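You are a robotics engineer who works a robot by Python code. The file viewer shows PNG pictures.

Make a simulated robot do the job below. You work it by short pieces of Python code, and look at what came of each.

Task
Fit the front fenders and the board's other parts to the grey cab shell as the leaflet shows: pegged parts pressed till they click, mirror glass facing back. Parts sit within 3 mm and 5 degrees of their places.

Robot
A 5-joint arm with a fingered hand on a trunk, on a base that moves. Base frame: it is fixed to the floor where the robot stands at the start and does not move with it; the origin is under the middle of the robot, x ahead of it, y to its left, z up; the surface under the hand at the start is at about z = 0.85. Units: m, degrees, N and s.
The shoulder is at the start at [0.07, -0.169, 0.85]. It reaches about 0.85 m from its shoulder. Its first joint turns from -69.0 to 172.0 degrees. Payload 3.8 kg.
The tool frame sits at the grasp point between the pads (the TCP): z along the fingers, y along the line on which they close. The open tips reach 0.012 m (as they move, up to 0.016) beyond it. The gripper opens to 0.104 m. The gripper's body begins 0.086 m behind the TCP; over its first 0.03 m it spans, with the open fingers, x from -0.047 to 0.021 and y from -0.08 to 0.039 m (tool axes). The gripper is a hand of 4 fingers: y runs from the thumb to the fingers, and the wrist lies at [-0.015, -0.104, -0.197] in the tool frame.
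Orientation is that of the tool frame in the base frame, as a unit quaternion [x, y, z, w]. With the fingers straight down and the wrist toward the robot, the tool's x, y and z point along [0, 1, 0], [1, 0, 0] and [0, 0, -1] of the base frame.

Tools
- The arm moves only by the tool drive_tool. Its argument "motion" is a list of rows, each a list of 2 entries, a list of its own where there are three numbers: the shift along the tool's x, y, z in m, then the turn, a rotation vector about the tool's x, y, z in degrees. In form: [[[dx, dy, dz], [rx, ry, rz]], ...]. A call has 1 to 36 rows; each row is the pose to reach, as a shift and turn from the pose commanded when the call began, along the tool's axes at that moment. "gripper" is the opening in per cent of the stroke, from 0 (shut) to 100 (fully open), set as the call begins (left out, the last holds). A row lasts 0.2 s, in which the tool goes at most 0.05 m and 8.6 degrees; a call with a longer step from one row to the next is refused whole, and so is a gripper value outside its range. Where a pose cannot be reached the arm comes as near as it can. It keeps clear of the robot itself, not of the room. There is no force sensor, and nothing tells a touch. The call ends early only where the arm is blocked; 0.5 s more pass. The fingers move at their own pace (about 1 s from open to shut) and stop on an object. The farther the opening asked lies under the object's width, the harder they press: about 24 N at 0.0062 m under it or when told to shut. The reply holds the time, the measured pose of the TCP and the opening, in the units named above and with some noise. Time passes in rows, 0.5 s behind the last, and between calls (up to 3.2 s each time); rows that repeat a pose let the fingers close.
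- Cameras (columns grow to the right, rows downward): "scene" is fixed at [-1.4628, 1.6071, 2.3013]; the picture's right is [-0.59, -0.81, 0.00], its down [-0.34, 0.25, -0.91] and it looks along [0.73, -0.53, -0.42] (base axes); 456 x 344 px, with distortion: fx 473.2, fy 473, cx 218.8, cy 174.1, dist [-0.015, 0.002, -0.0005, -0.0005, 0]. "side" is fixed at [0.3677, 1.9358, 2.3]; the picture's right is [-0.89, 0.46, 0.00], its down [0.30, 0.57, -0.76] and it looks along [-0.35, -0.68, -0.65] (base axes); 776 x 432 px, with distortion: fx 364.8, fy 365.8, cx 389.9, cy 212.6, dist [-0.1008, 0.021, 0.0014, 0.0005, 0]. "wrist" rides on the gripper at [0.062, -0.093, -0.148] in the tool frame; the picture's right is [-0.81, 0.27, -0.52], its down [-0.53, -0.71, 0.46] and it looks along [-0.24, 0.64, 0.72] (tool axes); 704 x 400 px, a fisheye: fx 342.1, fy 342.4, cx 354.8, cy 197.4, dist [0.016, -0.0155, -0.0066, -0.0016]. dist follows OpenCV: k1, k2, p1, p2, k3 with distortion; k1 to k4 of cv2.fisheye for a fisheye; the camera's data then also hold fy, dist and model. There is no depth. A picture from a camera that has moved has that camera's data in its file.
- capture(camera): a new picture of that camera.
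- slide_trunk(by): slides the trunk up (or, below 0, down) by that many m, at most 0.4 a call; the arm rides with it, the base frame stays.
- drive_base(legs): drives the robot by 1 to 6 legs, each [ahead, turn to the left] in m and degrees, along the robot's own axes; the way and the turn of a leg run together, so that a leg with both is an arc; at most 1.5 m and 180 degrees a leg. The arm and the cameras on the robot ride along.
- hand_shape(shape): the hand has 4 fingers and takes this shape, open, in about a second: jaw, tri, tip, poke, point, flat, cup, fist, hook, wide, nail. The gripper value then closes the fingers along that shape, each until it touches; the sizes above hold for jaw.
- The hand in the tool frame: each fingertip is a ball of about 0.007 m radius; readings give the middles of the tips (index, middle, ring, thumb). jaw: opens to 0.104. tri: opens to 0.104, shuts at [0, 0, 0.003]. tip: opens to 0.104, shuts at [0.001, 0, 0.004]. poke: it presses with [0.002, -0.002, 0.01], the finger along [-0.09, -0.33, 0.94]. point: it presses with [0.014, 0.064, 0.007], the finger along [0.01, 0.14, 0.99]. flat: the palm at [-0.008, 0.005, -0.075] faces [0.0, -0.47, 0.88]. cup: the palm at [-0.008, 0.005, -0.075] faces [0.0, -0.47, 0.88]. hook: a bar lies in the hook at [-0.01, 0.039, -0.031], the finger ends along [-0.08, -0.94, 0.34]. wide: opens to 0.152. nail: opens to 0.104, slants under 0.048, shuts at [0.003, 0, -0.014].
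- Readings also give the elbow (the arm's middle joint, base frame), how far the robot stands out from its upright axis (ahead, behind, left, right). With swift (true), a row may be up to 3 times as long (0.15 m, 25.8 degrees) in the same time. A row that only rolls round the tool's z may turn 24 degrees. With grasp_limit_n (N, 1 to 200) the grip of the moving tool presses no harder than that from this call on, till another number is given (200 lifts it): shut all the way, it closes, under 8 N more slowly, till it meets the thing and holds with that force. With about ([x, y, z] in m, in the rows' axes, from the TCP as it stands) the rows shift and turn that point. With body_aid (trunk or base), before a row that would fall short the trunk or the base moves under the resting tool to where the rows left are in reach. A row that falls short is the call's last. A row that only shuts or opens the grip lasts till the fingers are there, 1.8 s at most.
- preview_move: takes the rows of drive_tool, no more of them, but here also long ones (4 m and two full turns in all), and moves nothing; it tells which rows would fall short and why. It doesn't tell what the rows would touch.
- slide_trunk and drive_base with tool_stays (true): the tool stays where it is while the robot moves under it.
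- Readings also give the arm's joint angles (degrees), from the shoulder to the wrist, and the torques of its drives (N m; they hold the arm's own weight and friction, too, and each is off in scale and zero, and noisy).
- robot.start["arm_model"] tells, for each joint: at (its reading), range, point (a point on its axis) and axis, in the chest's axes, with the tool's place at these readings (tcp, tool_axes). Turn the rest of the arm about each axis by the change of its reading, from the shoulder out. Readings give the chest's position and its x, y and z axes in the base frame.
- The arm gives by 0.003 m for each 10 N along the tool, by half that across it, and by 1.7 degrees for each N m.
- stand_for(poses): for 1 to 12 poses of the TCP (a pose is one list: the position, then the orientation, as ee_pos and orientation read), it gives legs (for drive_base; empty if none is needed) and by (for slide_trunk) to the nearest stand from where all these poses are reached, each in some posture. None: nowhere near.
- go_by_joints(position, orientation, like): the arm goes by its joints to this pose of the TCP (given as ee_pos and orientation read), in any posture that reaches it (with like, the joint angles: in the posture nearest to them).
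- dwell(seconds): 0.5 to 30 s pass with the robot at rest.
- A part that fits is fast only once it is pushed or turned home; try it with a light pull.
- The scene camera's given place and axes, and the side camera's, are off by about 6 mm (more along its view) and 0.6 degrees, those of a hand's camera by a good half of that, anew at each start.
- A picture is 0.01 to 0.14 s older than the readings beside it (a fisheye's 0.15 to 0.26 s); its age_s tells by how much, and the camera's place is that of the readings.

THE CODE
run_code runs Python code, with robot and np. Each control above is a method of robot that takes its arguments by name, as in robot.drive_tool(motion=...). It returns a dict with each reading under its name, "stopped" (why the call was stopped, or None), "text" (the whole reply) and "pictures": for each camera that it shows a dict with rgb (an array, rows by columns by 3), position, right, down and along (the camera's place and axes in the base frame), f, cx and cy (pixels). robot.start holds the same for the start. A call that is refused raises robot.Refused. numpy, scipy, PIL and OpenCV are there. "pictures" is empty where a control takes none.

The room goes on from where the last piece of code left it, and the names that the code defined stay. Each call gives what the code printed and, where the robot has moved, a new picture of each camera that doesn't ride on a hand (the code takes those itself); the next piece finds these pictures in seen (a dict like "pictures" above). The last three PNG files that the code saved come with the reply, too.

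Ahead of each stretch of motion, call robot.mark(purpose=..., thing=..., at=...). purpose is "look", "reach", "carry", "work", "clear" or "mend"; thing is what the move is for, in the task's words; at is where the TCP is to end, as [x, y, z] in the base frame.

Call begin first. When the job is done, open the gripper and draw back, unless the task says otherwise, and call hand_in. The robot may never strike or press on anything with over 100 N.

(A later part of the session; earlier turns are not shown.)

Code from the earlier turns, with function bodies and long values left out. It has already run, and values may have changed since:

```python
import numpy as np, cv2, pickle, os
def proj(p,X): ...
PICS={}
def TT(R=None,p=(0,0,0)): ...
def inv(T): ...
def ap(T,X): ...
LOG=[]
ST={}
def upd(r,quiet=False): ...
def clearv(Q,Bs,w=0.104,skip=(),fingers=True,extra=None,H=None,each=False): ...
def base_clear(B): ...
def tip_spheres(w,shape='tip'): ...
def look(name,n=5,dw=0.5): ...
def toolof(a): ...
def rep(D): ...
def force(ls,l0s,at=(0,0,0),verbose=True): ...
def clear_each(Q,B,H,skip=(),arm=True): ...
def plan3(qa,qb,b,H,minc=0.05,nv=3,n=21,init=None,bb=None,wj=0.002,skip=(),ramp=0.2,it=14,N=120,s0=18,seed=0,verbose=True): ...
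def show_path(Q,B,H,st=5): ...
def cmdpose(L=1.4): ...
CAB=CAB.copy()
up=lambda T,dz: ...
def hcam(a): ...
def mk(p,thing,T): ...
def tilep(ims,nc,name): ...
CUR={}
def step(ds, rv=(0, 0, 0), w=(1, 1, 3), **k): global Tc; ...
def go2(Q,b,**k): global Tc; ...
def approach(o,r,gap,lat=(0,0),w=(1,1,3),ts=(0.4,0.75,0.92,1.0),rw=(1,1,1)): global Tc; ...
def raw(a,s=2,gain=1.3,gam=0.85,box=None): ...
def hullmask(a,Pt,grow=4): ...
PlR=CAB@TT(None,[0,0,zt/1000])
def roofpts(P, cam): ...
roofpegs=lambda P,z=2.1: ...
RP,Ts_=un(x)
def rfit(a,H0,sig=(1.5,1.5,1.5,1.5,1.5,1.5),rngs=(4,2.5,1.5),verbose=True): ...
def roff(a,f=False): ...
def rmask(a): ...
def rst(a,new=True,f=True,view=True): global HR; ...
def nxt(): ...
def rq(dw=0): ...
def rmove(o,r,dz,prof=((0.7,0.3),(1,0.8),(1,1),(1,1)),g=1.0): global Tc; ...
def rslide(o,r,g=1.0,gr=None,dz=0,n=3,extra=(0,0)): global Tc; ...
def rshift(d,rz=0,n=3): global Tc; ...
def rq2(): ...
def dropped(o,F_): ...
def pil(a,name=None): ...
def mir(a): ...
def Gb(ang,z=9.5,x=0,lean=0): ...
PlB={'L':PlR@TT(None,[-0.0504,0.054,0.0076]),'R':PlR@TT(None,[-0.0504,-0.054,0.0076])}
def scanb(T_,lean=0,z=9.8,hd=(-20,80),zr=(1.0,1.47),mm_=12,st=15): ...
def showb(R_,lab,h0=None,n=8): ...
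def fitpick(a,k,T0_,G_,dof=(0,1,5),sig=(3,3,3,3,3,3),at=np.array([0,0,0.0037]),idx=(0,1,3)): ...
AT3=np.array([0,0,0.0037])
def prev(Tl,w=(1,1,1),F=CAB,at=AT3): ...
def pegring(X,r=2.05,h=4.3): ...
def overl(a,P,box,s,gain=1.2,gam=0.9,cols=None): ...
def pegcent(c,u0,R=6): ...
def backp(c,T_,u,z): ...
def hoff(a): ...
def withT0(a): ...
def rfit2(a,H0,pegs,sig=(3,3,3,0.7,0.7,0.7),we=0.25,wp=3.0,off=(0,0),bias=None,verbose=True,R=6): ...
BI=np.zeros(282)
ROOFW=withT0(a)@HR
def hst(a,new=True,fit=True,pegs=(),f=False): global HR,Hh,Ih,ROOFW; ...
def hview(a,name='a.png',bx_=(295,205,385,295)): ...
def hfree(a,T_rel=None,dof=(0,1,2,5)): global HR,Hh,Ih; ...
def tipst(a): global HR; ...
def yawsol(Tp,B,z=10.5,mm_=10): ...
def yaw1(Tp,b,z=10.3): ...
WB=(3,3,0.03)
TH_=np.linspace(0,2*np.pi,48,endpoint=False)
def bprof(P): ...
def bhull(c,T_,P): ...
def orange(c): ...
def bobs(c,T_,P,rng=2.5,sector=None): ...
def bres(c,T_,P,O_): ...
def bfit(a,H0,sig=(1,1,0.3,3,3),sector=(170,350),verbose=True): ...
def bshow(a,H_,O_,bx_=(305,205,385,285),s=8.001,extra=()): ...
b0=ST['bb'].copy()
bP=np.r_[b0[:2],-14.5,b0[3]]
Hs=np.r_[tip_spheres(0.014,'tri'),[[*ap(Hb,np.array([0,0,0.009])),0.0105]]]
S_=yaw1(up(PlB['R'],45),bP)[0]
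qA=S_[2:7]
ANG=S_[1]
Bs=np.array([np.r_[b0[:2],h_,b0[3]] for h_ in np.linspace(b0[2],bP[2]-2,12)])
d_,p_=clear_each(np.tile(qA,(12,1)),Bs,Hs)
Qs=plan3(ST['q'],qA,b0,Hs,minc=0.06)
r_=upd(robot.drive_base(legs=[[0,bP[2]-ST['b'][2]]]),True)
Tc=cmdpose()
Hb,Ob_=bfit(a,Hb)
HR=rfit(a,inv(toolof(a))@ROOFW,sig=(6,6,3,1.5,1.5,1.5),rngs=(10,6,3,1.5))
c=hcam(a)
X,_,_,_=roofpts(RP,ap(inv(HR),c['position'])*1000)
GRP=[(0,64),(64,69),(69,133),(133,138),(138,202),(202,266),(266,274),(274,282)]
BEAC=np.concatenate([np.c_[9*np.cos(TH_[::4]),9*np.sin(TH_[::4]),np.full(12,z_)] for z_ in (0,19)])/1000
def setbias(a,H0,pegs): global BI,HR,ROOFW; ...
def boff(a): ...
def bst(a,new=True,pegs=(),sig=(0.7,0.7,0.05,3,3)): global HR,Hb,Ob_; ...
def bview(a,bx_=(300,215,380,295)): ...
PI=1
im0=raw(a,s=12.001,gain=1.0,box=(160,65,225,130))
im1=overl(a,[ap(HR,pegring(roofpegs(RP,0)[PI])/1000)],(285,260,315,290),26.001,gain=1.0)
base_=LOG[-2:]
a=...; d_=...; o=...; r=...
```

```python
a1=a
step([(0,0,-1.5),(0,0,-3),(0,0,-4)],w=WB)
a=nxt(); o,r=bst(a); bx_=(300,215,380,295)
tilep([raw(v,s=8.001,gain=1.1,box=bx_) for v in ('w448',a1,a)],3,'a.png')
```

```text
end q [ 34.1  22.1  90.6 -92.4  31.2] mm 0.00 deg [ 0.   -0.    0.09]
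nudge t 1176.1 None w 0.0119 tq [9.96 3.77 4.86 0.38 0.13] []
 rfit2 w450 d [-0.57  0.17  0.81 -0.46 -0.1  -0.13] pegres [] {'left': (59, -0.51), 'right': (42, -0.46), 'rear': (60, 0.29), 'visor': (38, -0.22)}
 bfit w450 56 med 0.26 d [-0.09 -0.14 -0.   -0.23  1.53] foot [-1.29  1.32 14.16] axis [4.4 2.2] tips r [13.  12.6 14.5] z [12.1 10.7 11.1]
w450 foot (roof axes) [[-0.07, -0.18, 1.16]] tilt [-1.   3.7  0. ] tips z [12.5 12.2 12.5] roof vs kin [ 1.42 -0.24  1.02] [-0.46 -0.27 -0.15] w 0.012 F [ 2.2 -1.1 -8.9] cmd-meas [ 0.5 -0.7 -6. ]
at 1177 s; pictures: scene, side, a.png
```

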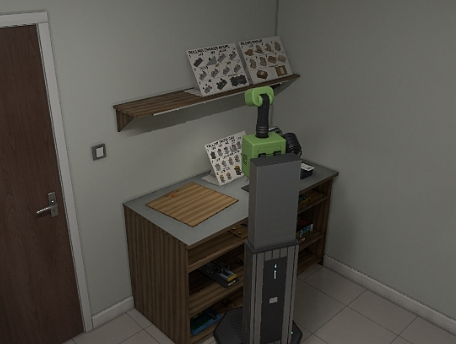

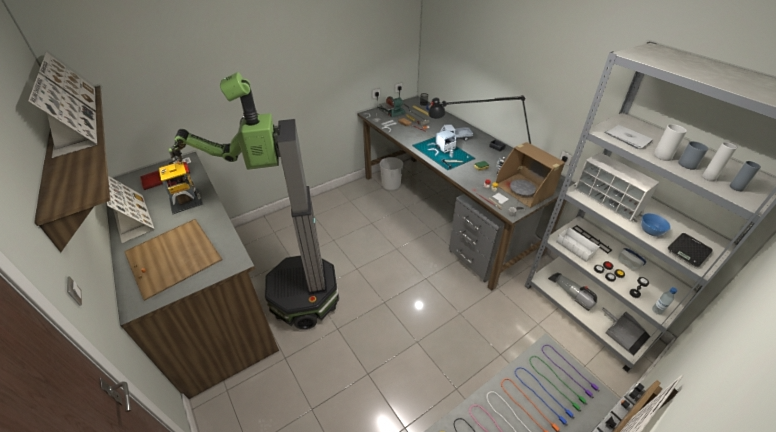

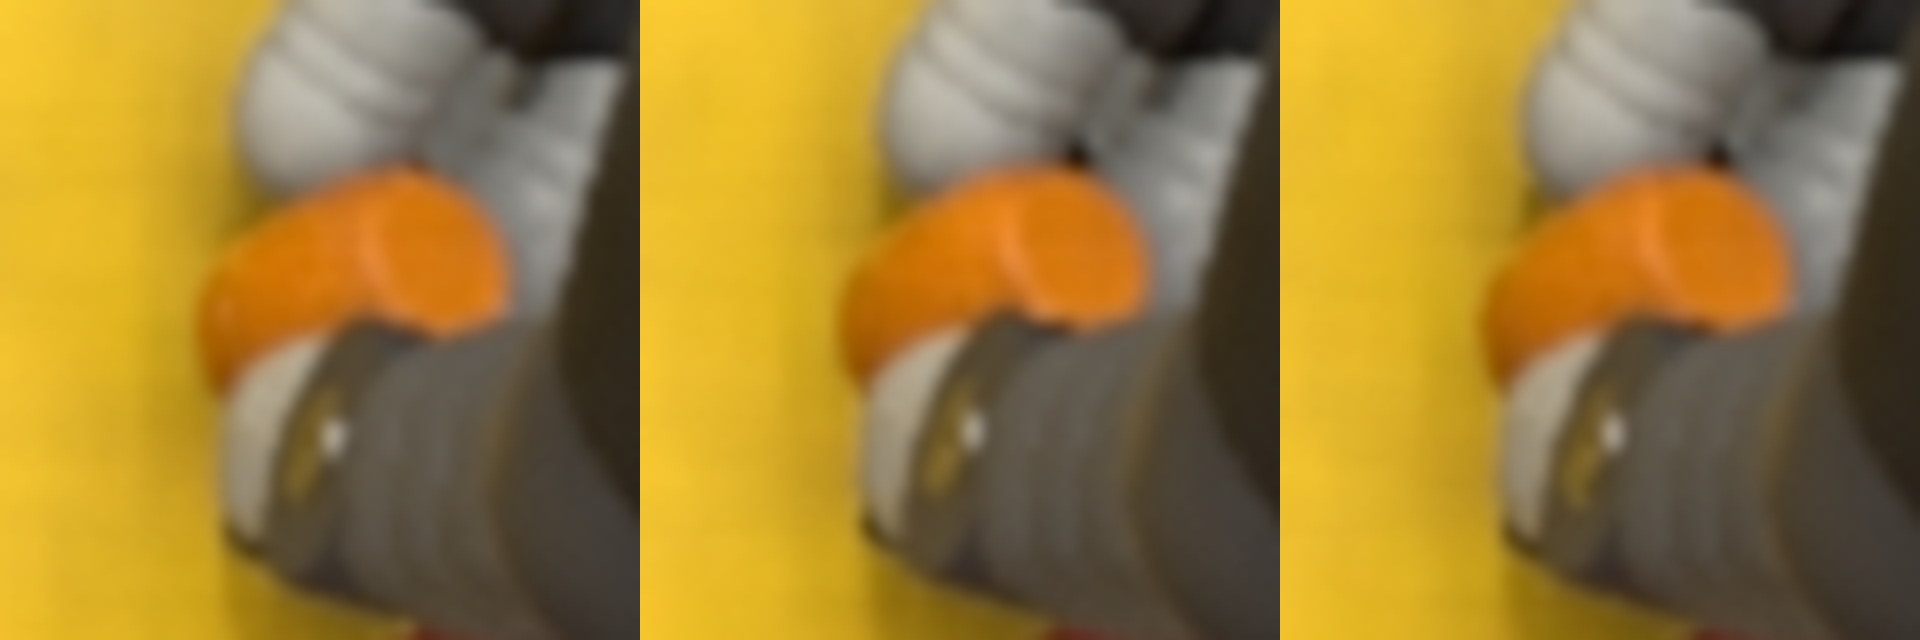

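```python
a2=a
step([(-0.7,-0.1,0),(-1.3,-0.2,-1),(-1.4,-0.2,-3)],w=WB)
a=nxt(); o,r=bst(a)
tilep([raw(v,s=8.001,gain=1.1,box=bx_) for v in (a1,a2,a)],3,'a.png')
```

```text
end q [ 33.7  22.2  90.7 -92.1  31.5] mm 0.00 deg [-0.    0.   -0.17]
nudge t 1177.5 None w 0.0125 tq [ 7.16  2.36  3.4  -0.32  0.02] []
 rfit2 w451 d [-0.7  -1.09  1.18 -0.55 -0.09 -0.26] pegres [] {'left': (59, -0.51), 'right': (42, -0.51), 'rear': (60, 0.22), 'visor': (38, -0.13)}
 bfit w451 56 med 0.19 d [ 0.44 -0.21  0.    0.66 -0.19] foot [-1.25  1.81 14.18] axis [3.8 2.2] tips r [12.7 12.1 14.6] z [12.  10.8 11.2]
w451 foot (roof axes) [[0.12, -0.51, 0.68]] tilt [-0.7  2.8  0. ] tips z [12.1 11.7 12.1] roof vs kin [ 1.3  -1.39  1.4 ] [-0.55 -0.25 -0.28] w 0.0125 F [  0.9   0.8 -12.7] cmd-meas [-0.7 -1.4 -7.2]
at 1178 s; pictures: scene, side, a.png
```

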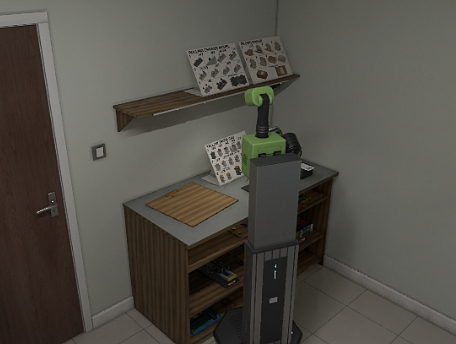

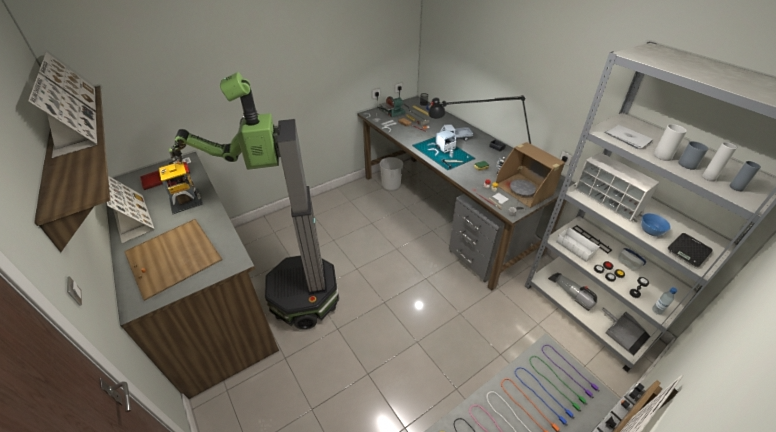

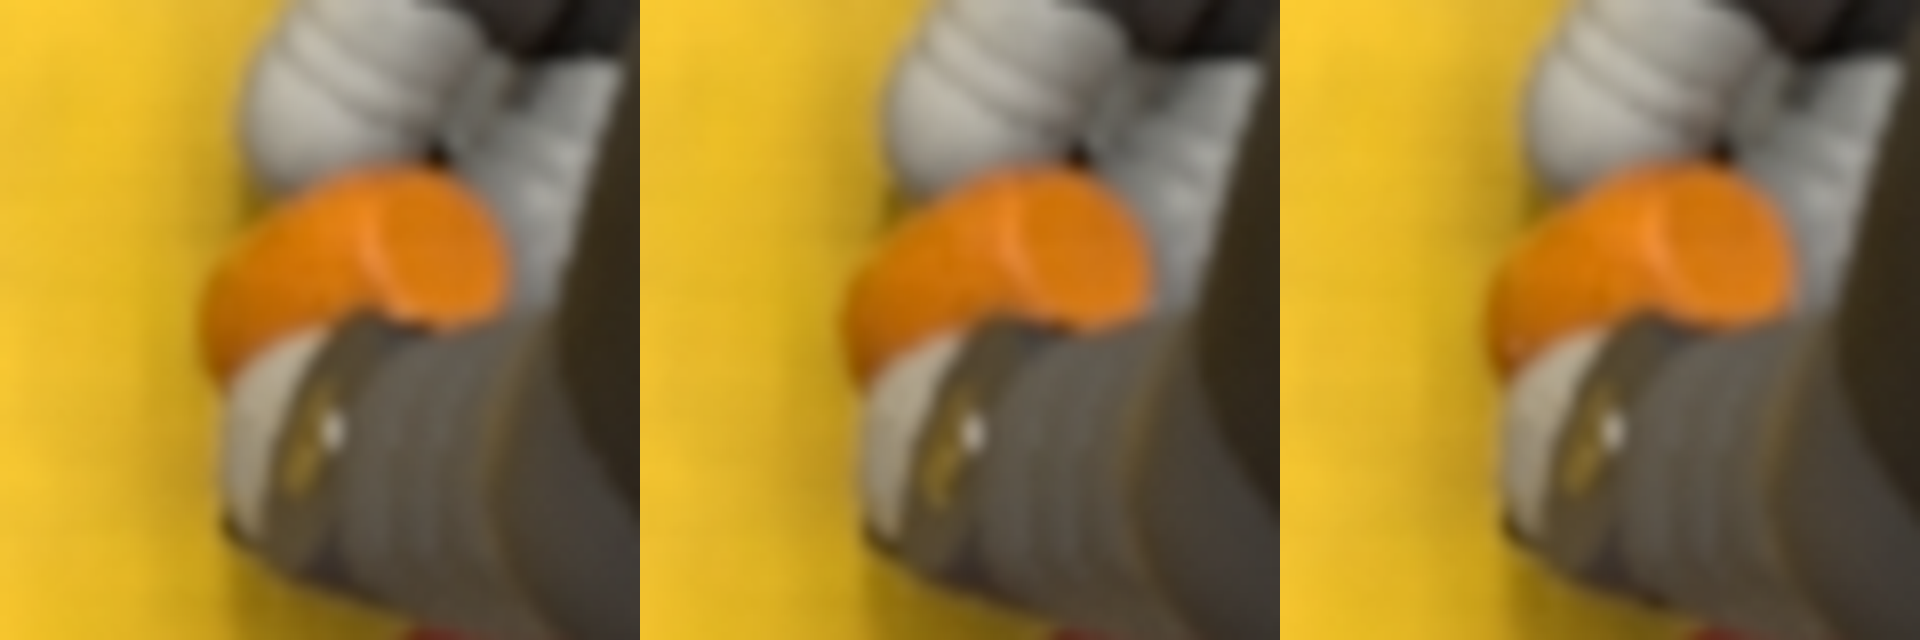

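```python
a3=a
step([(-0.2,0,-1),(-0.4,0.2,-3.5),(-0.5,0.3,-6)],w=WB,gripper=5,grasp_limit_n=20)
a=nxt(); o,r=bst(a)
tilep([raw(v,s=8.001,gain=1.1,box=bx_) for v in (a2,a3,a)],3,'a.png')
```

```text
end q [ 33.1  22.1  90.4 -91.3  31.7] mm 0.00 deg [ 0.  -0.   0.1]
nudge t 1178.9 None w 0.0117 tq [ 2.83  2.66  0.58 -1.46 -0.1 ] []
 rfit2 w452 d [-0.5  -0.53  0.15 -0.79 -0.11 -0.27] pegres [] {'left': (59, -0.5), 'right': (42, -0.62), 'rear': (60, 0.28), 'visor': (39, 0.03)}
 bfit w452 56 med 0.26 d [ 1.07 -0.95  0.    0.34  0.61] foot [-1.85  2.96 14.18] axis [3.6 2.8] tips r [12.3 12.5 15. ] z [12.1 11.3 11.3]
w452 foot (roof axes) [[0.31, -1.46, -0.36]] tilt [-0.2  2.6  0. ] tips z [11.2 11.1 11.3] roof vs kin [ 1.5  -0.85  0.35] [-0.79 -0.28 -0.28] w 0.0117 F [ -0.9  -1.  -20.6] cmd-meas [ -1.4  -1.6 -12.3]
at 1179 s; pictures: scene, side, a.png
```

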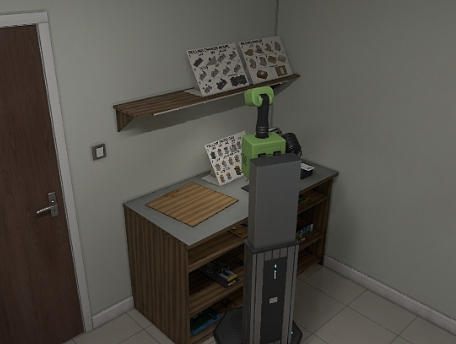

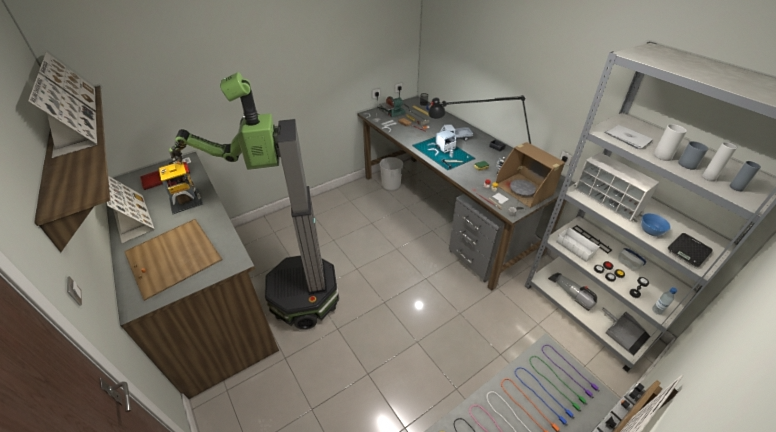

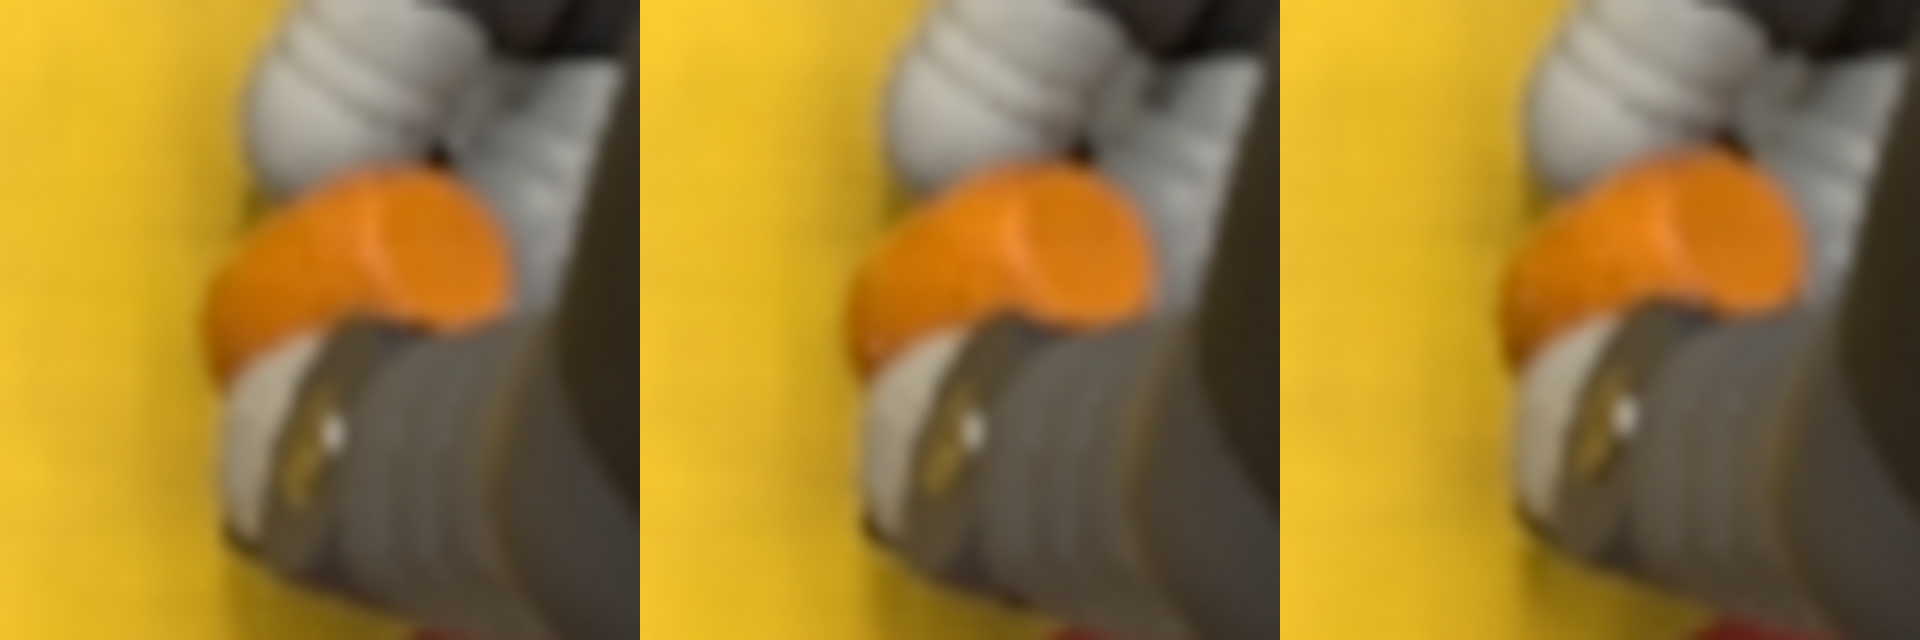

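```python
a4=a
step([(0.4,0.2,5),(0.8,0.4,10),(1.0,0.5,13.5),(1.0,0.5,16)],w=WB)
a=nxt(); o,r=bst(a)
tilep([raw(v,s=8.001,gain=1.1,box=bx_) for v in (a1,a4,a)],3,'a.png')
```

```text
end q [ 34.6  22.2  91.3 -93.7  31.2] mm 0.00 deg [-0.    0.   -0.13]
nudge t 1180.4 None w 0.0112 tq [15.2   5.72  7.66  0.37 -0.03] []
 rfit2 w453 d [-0.76 -0.4  -0.09 -0.66 -0.14 -0.18] pegres [] {'left': (59, -0.53), 'right': (43, -0.46), 'rear': (60, 0.29), 'visor': (39, -0.18)}
 bfit w453 56 med 0.21 d [-0.59  0.75 -0.    0.14 -0.8 ] foot [-1.22  2.33 14.19] axis [3.2 2.1] tips r [12.6 13.4 14.2] z [10.6 11.2 11.5]
w453 foot (roof axes) [[0.01, 0.11, 1.36]] tilt [-0.1  2.9  0. ] tips z [11.4 12.7 13.2] roof vs kin [ 1.25 -0.79  0.08] [-0.67 -0.3  -0.19] w 0.0111 F [-2.1 -0.1  1.5] cmd-meas [-0.4 -1.1  1.5]
at 1181 s; pictures: scene, side, a.png
```

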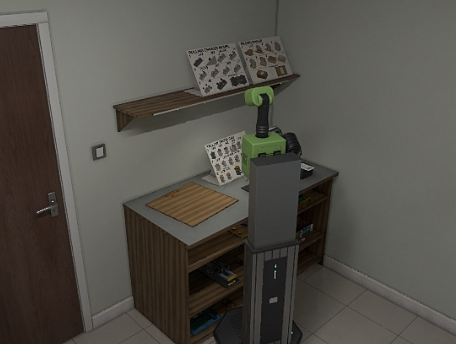

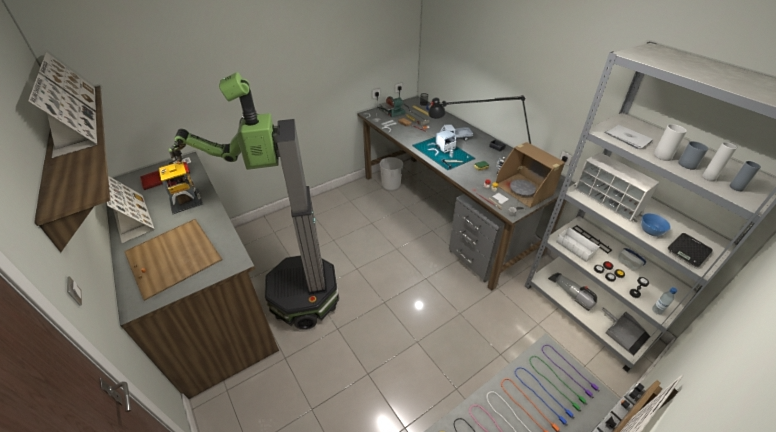

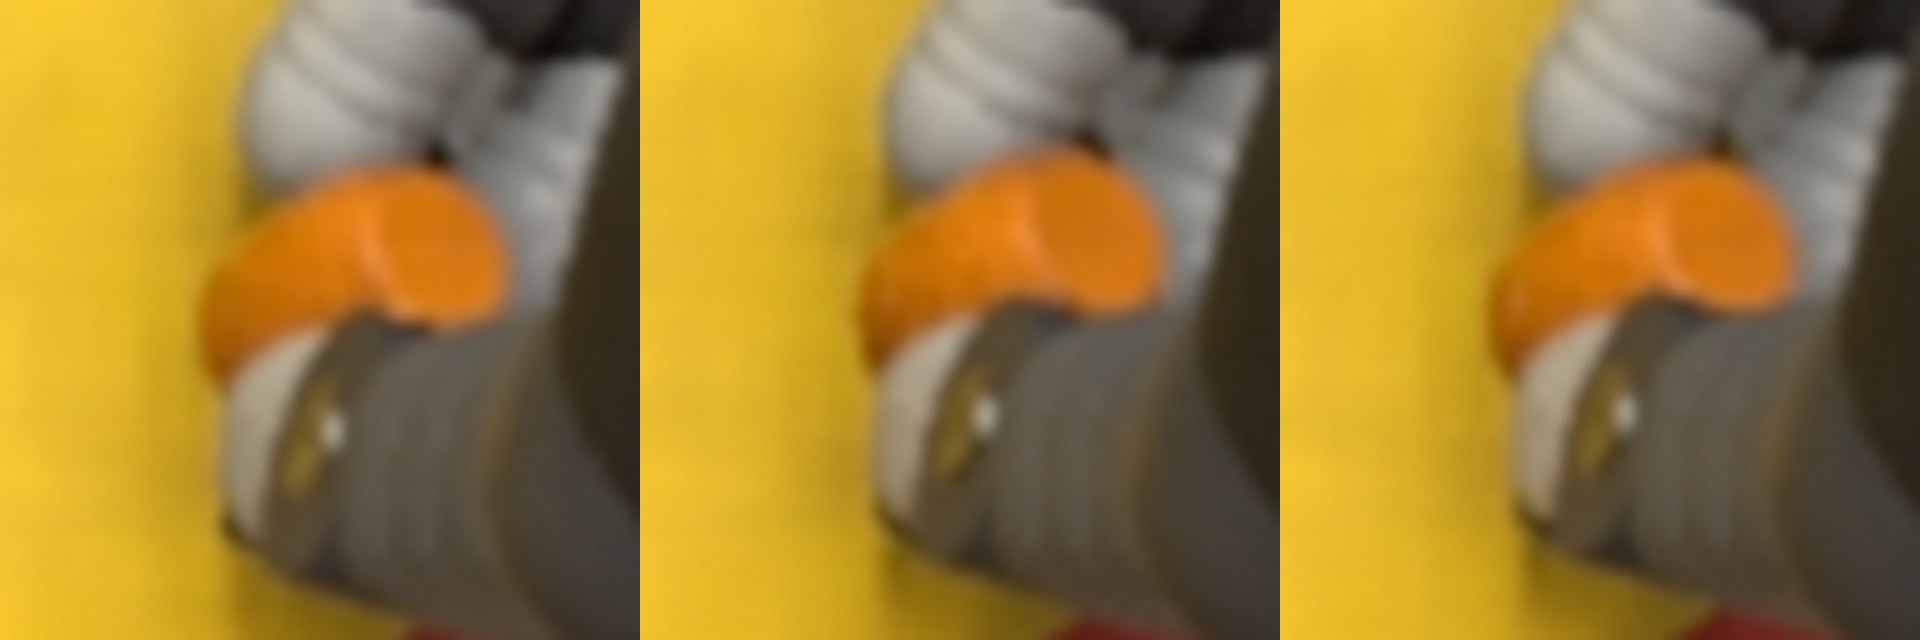

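```python
a5=a
step([(0,0,1.2),(0,0,2.3)],w=WB)
a=nxt(); o,r=bst(a)
tilep([raw(v,s=8.001,gain=1.1,box=bx_) for v in (a4,a5,a)],3,'a.png')
```

```text
end q [ 34.8  22.2  91.5 -94.   31.1] mm 0.00 deg [-0.    0.   -0.04]
nudge t 1181.8 None w 0.0099 tq [14.93  4.98  6.86  0.77  0.04] []
 rfit2 w454 d [-2.65 -0.36 -0.15 -0.87  0.12 -0.33] pegres [] {'left': (60, -0.47), 'right': (43, -0.53), 'rear': (61, 0.36), 'visor': (41, -0.4)}
 bfit w454 56 med 0.20 d [-0.45  0.31 -0.   -0.07 -0.89] foot [-1.    1.98 14.19] axis [3.1 1.2] tips r [13.8 13.9 13.6] z [10.6 11.1 11.7]
w454 foot (roof axes) [[-0.81, -0.02, 5.71]] tilt [-0.5  2.1  0. ] tips z [15.9 17.  17.6] roof vs kin [-0.68 -0.63  0.25] [-0.87 -0.05 -0.35] w 0.0099 F [ 0.5 -0.3 -1. ] cmd-meas [-0.2 -0.8 -0. ]
at 1182 s; pictures: scene, side, a.png
```

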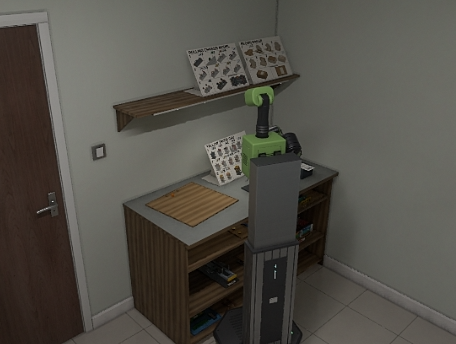

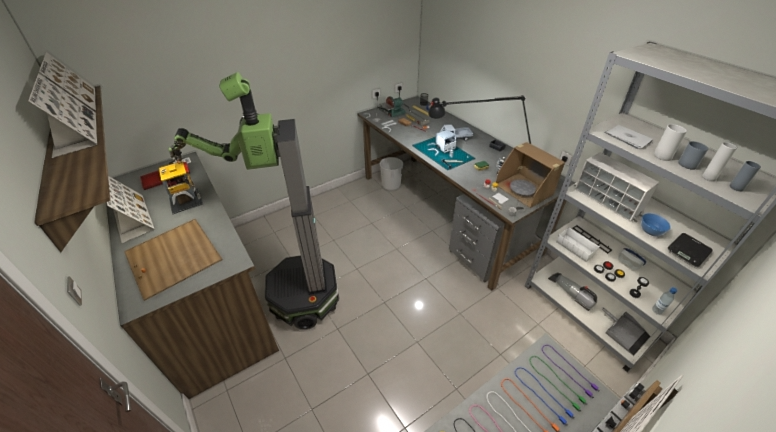

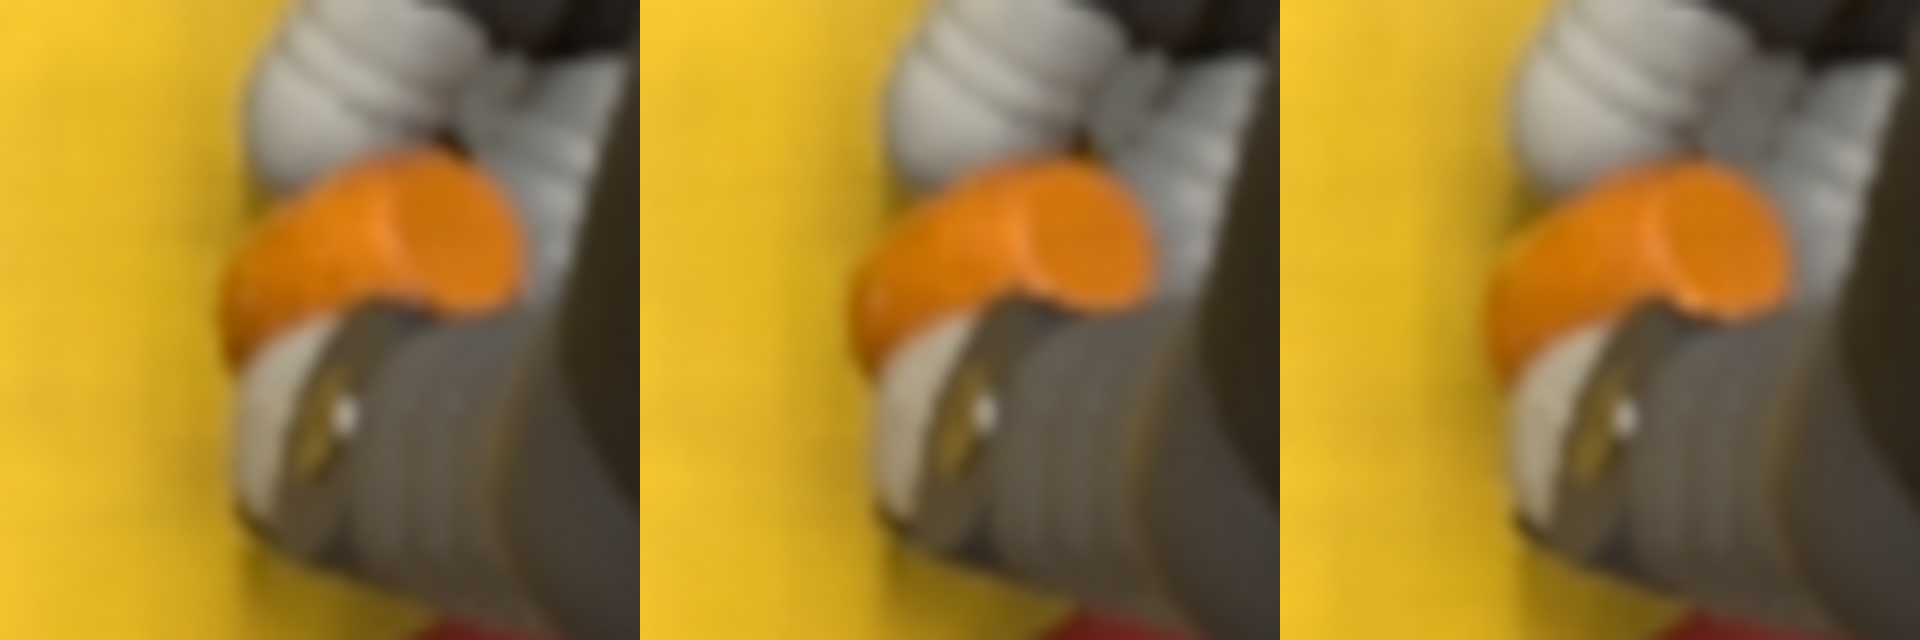

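```python
import io,contextlib
def bq(new=True,a_=None):
    global a
    if new: a=nxt()
    with contextlib.redirect_stdout(io.StringIO()): o,r=bst(a,new=new)
    cc=(ap(inv(ROOFW)@Tc,AT3)-ap(inv(HR),AT3))*1000; tz=ap(inv(HR),AT3)*1000-roofpegs(RP,0)[PI]
    print(a,'foot',o[0].round(2),'z on axis %.2f'%(o[0,2]-o[0,1]/KY),'tilt',r[:2].round(1),'tcp',tz.round(2),'cmd-cam',cc.round(2),'F',force(LOG[-2:],base_,CUR['at'],verbose=False).round(1),'w',ST['r']['gripper_width']); return o,r,cc
KY=0.68
mk('mend','beacon',up(Tc,-4))
o,r,cc=bq(False)
step([(0,0,4),(0.3,0,9),(0.6,0,9),(0.8,0,4),(0.8,0,0)],w=WB,gripper=6,grasp_limit_n=14)
o,r,cc=bq(); base_=LOG[-2:]
mk('work','beacon',up(Tc,-5))
d_=np.r_[-o[0,:2]*0.8,-(o[0,2]-3.0)]; step([d_*[1,1,0.5],d_],w=WB); o,r,cc=bq()
for dz in (1.2,1.2,1.2,1.5):
    step([(0,0,-dz)],w=WB,quiet=True); o,r,cc=bq()
bview(a)
```

```text
w454 foot [-0.76 -0.14  5.71] z on axis 5.91 tilt [-1.1  1.9] tcp [-1.26  2.17 16.19] cmd-cam [-2.22  0.59  0.16] F [ 0.5 -0.3 -1. ] w 0.0099
end q [ 34.9  22.1  91.3 -93.9  31. ] mm 0.00 deg [ 0.   -0.    0.12]
nudge t 1183.7 None w 0.0112 tq [14.03  5.19  7.38  0.89  0.13] []
w455 foot [1.16 0.9  5.87] z on axis 4.54 tilt [-0.8  0.7] tcp [ 0.13  2.46 16.38] cmd-cam [-2.81  0.29 -0.03] F [ 0.9 -0.9 -1.4] w 0.0112
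end q [ 34.6  22.2  91.2 -93.5  31.3] mm 0.00 deg [-0.    0.   -0.18]
nudge t 1184.8 None w 0.0112 tq [13.53  5.94  7.42  0.72  0.11] []
w456 foot [0.09 0.24 3.03] z on axis 2.68 tilt [-0.4  2. ] tcp [-0.72  1.75 13.53] cmd-cam [-2.89  0.26 -0.04] F [-0.8 -0.6  0.1] w 0.0112
w457 foot [-0.31 -0.21  2.31] z on axis 2.62 tilt [-0.5  4. ] tcp [-0.67  1.65 12.78] cmd-cam [-2.94  0.35 -0.49] F [ 0.  -0.7 -2. ] w 0.0117
w458 foot [ 0.17 -0.18  1.35] z on axis 1.61 tilt [-1.4  2.3] tcp [-0.58  1.66 11.84] cmd-cam [-3.02  0.32 -0.75] F [-0.3 -0.1 -2.4] w 0.0107
w459 foot [ 0.06 -0.13  1.28] z on axis 1.48 tilt [-1.4  2.8] tcp [-0.73  1.72 11.78] cmd-cam [-2.87  0.25 -1.89] F [-0.8 -0.8 -3.7] w 0.0107
w460 foot [ 0.11 -0.36  1.04] z on axis 1.57 tilt [-1.5  2.6] tcp [-0.79  1.69 11.53] cmd-cam [-2.81  0.27 -3.14] F [-0.8 -0.6 -6.4] w 0.0108
at 1190 s; pictures: scene, side, a.png
```

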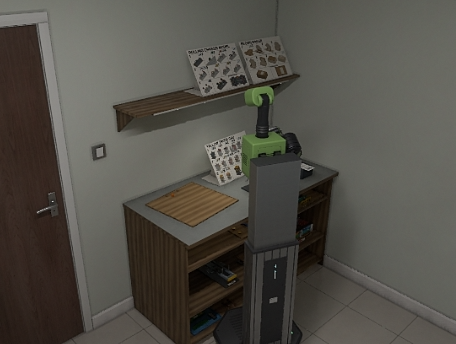

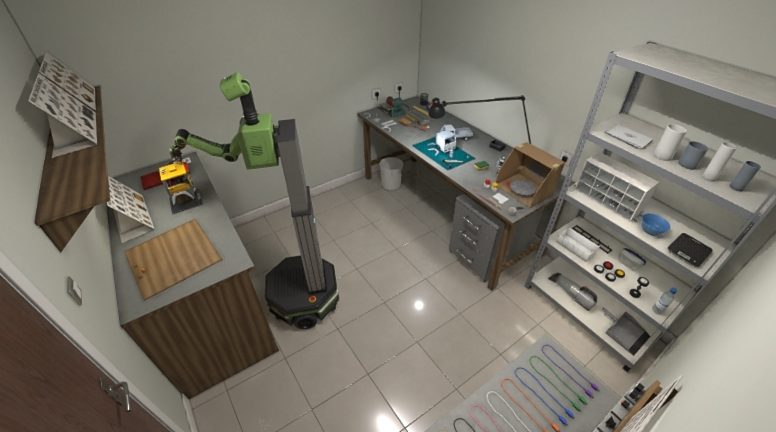

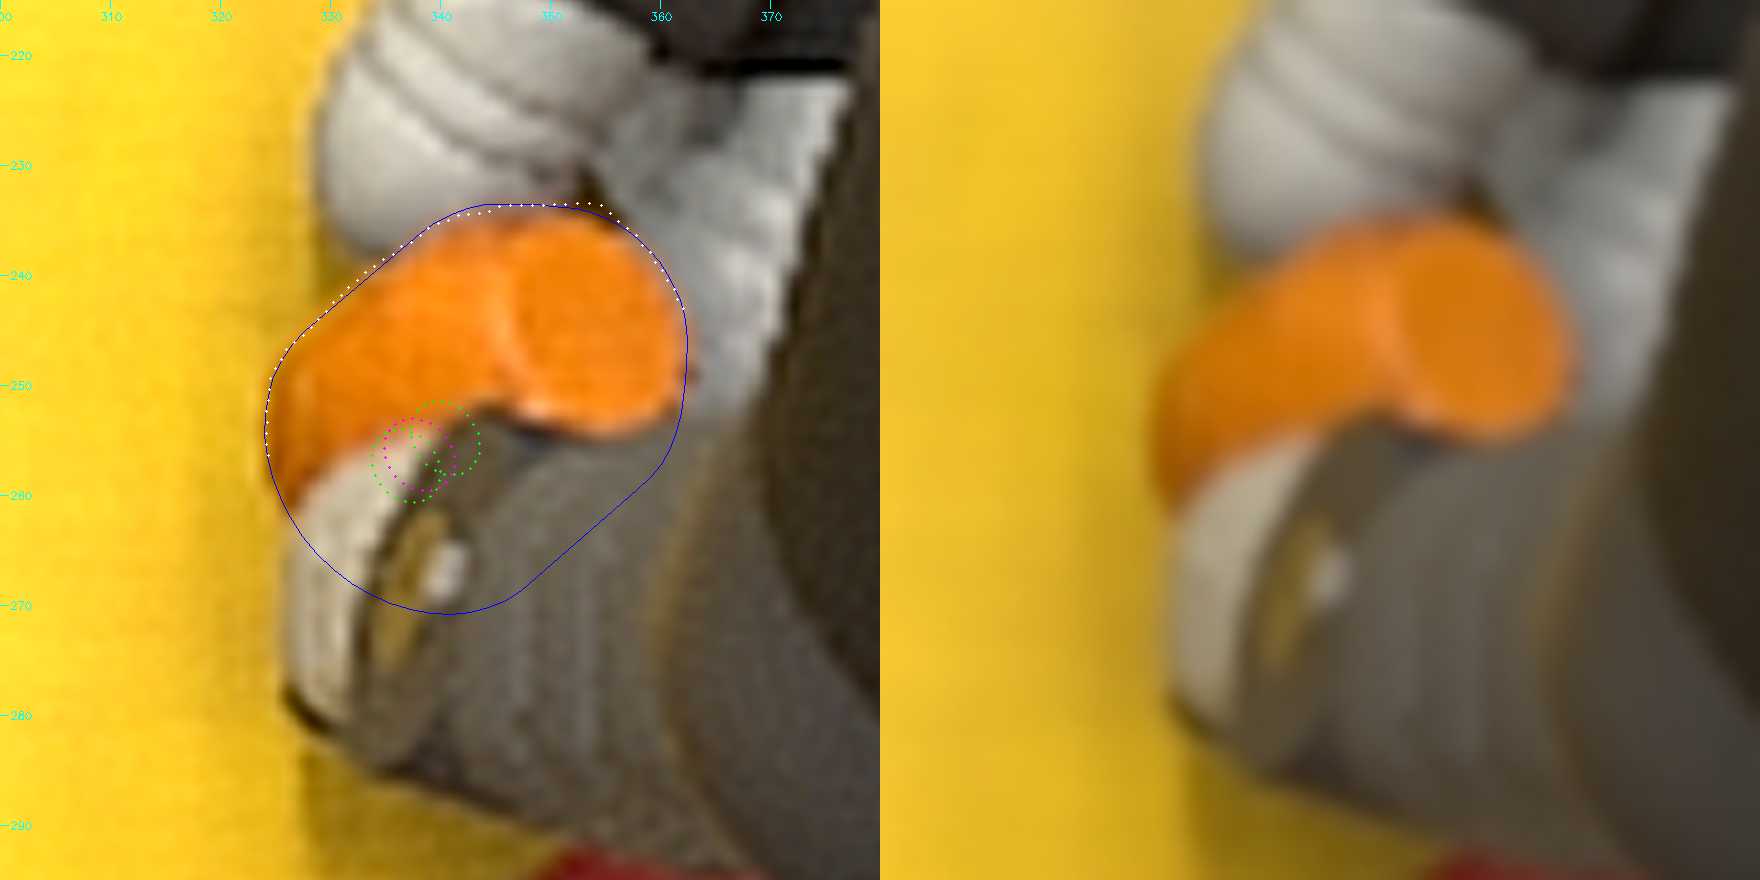

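```python
step([(0,0,-3),(0,0,-6),(0,0,-9)],w=WB,quiet=True); o,r,cc=bq()
step([(0,0,5),(0,0,10),(0,0,12.4)],w=WB,quiet=True); o,r,cc=bq()
step([(0,0,0.9)],w=WB,quiet=True); o,r,cc=bq()
if o[0,2]-o[0,1]/KY<2.2 and cc[2]<1.5:
    step([(0,0,0.7)],w=WB,quiet=True); o,r,cc=bq()
bview(a)
```

```text
w461 foot [ 0.23 -1.09  0.04] z on axis 1.64 tilt [-0.7  3.2] tcp [-0.81  1.6  10.48] cmd-cam [ -2.78   0.28 -11.09] F [  0.8   0.5 -19.2] w 0.0104
w462 foot [-0.09  0.12  1.43] z on axis 1.25 tilt [-0.5  4. ] tcp [-0.92  1.9  11.91] cmd-cam [-2.67  0.09 -0.12] F [-1.4  0.1 -2. ] w 0.0094
w463 foot [0.02 0.12 1.61] z on axis 1.43 tilt [-0.9  3.6] tcp [-0.72  2.11 12.09] cmd-cam [-2.87 -0.1   0.6 ] F [-1.8 -0.9  0.2] w 0.0098
w464 foot [-0.14  0.17  1.61] z on axis 1.36 tilt [-0.8  4.2] tcp [-0.47  2.   12.06] cmd-cam [-3.12  0.01  1.33] F [ 0.7 -1.8  0.4] w 0.0101
at 1194 s; pictures: scene, side, a.png
```

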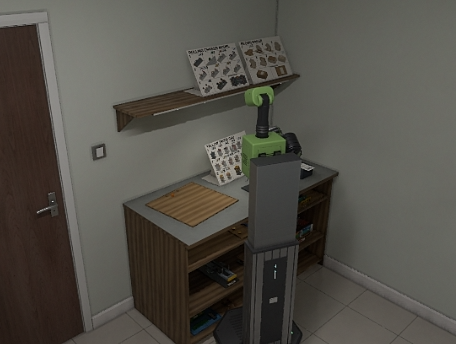

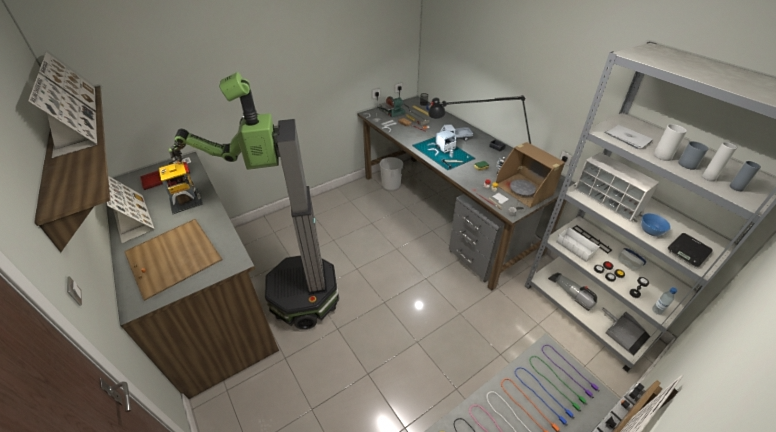

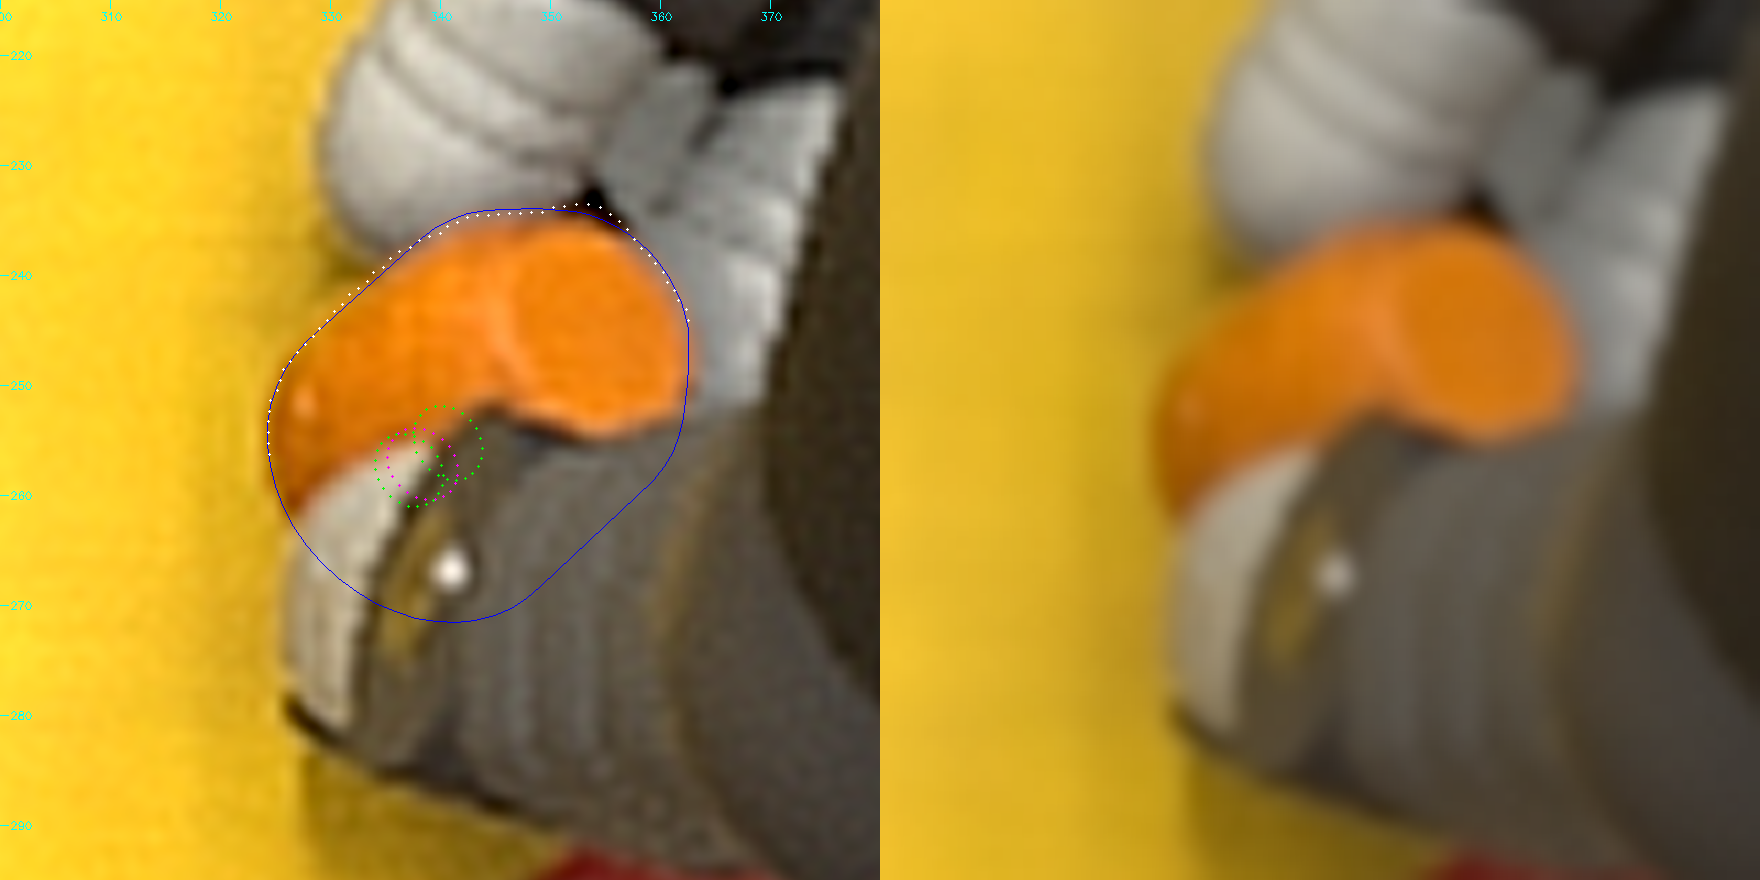

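```python
step([(0.2,0.2,0.65)],w=WB,quiet=True); o,r,cc=bq()
if o[0,2]-o[0,1]/KY<2.0:
    mk('clear','beacon',up(Tc,40))
    step([(0,0,-1.5),(0,0,-2.3)],w=WB,quiet=True)
    step([(0,0,0),(0,0,0.3),(0,0,2),(0,0,10),(0,0,24),(0,0,40)],w=WB,gripper=32)
    a=nxt(); look(a,5,0.5)
    PLb=lambda i:TT(None,roofpegs(RP,0)[i]/1000)
    def bfree(a,i,sector=None):
        global HR
        H0=inv(withT0(a))@ROOFW; PICS[a].setdefault('mask0',PICS[a]['mask'].copy()); PICS[a]['mask']=PICS[a]['mask0']*(1-hullmask(a,ap(H0@PLb(i),BEAC),3))
        HR=rfit2(a,H0,(),sig=(2,2,1.5,0.4,0.4,0.4),we=1.0,bias=BI)[0]; PICS[a]['mask']=PICS[a]['mask0']
        H_,O_=bfit(a,HR@PLb(i),sig=(0.2,0.2,2,3,3),sector=sector); print('beacon vs peg',*rep(inv(HR@PLb(i))@H_)); return H_,O_
    H_,O_=bfree(a,1,sector=(80,350)); u=proj(hcam(a),H_[:3,3][None])[0].astype(int); bx_=(u[0]-30,u[1]-40,u[0]+40,u[1]+30)
    tilep([bshow(a,H_,O_,bx_,12.001,extra=[ap(HR,pegring(roofpegs(RP,0)[1],8.6,0)/1000)]),raw(a,s=12.001,gain=1.1,box=bx_)],2,'a.png')
else: bview(a)
```

```text
w465 foot [0.04 0.41 1.98] z on axis 1.38 tilt [-1.5  2.8] tcp [-0.73  1.5  12.48] cmd-cam [-2.66  0.71  1.56] F [-0.6 -1.1  2.3] w 0.01
end q [ 38.5  22.6  93.  -99.1  30.2] mm 0.00 deg [-0.    0.   -0.58]
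nudge t 1198.4 None w 0.0336 tq [15.38  5.53  6.67  0.76  0.03] []
 rfit2 w466 d [-0.63 -0.01  0.84 -0.49  0.17 -0.14] pegres [] {'left': (59, -0.5), 'right': (50, -0.38), 'rear': (63, 0.1), 'visor': (39, -0.35)}
 bfit w466 70 med 0.14 d [-0.07 -0.04  0.85 -4.08  0.08] foot [-0.26  1.16 52.58] axis [ 3.1 -2.5] tips r [26.4 27.7 24.1] z [47.5 46.3 50.3]
beacon vs peg [-0.09 -0.82  0.87] [-4.08  0.08 -0.  ]
at 1199 s; pictures: scene, side, a.png
```

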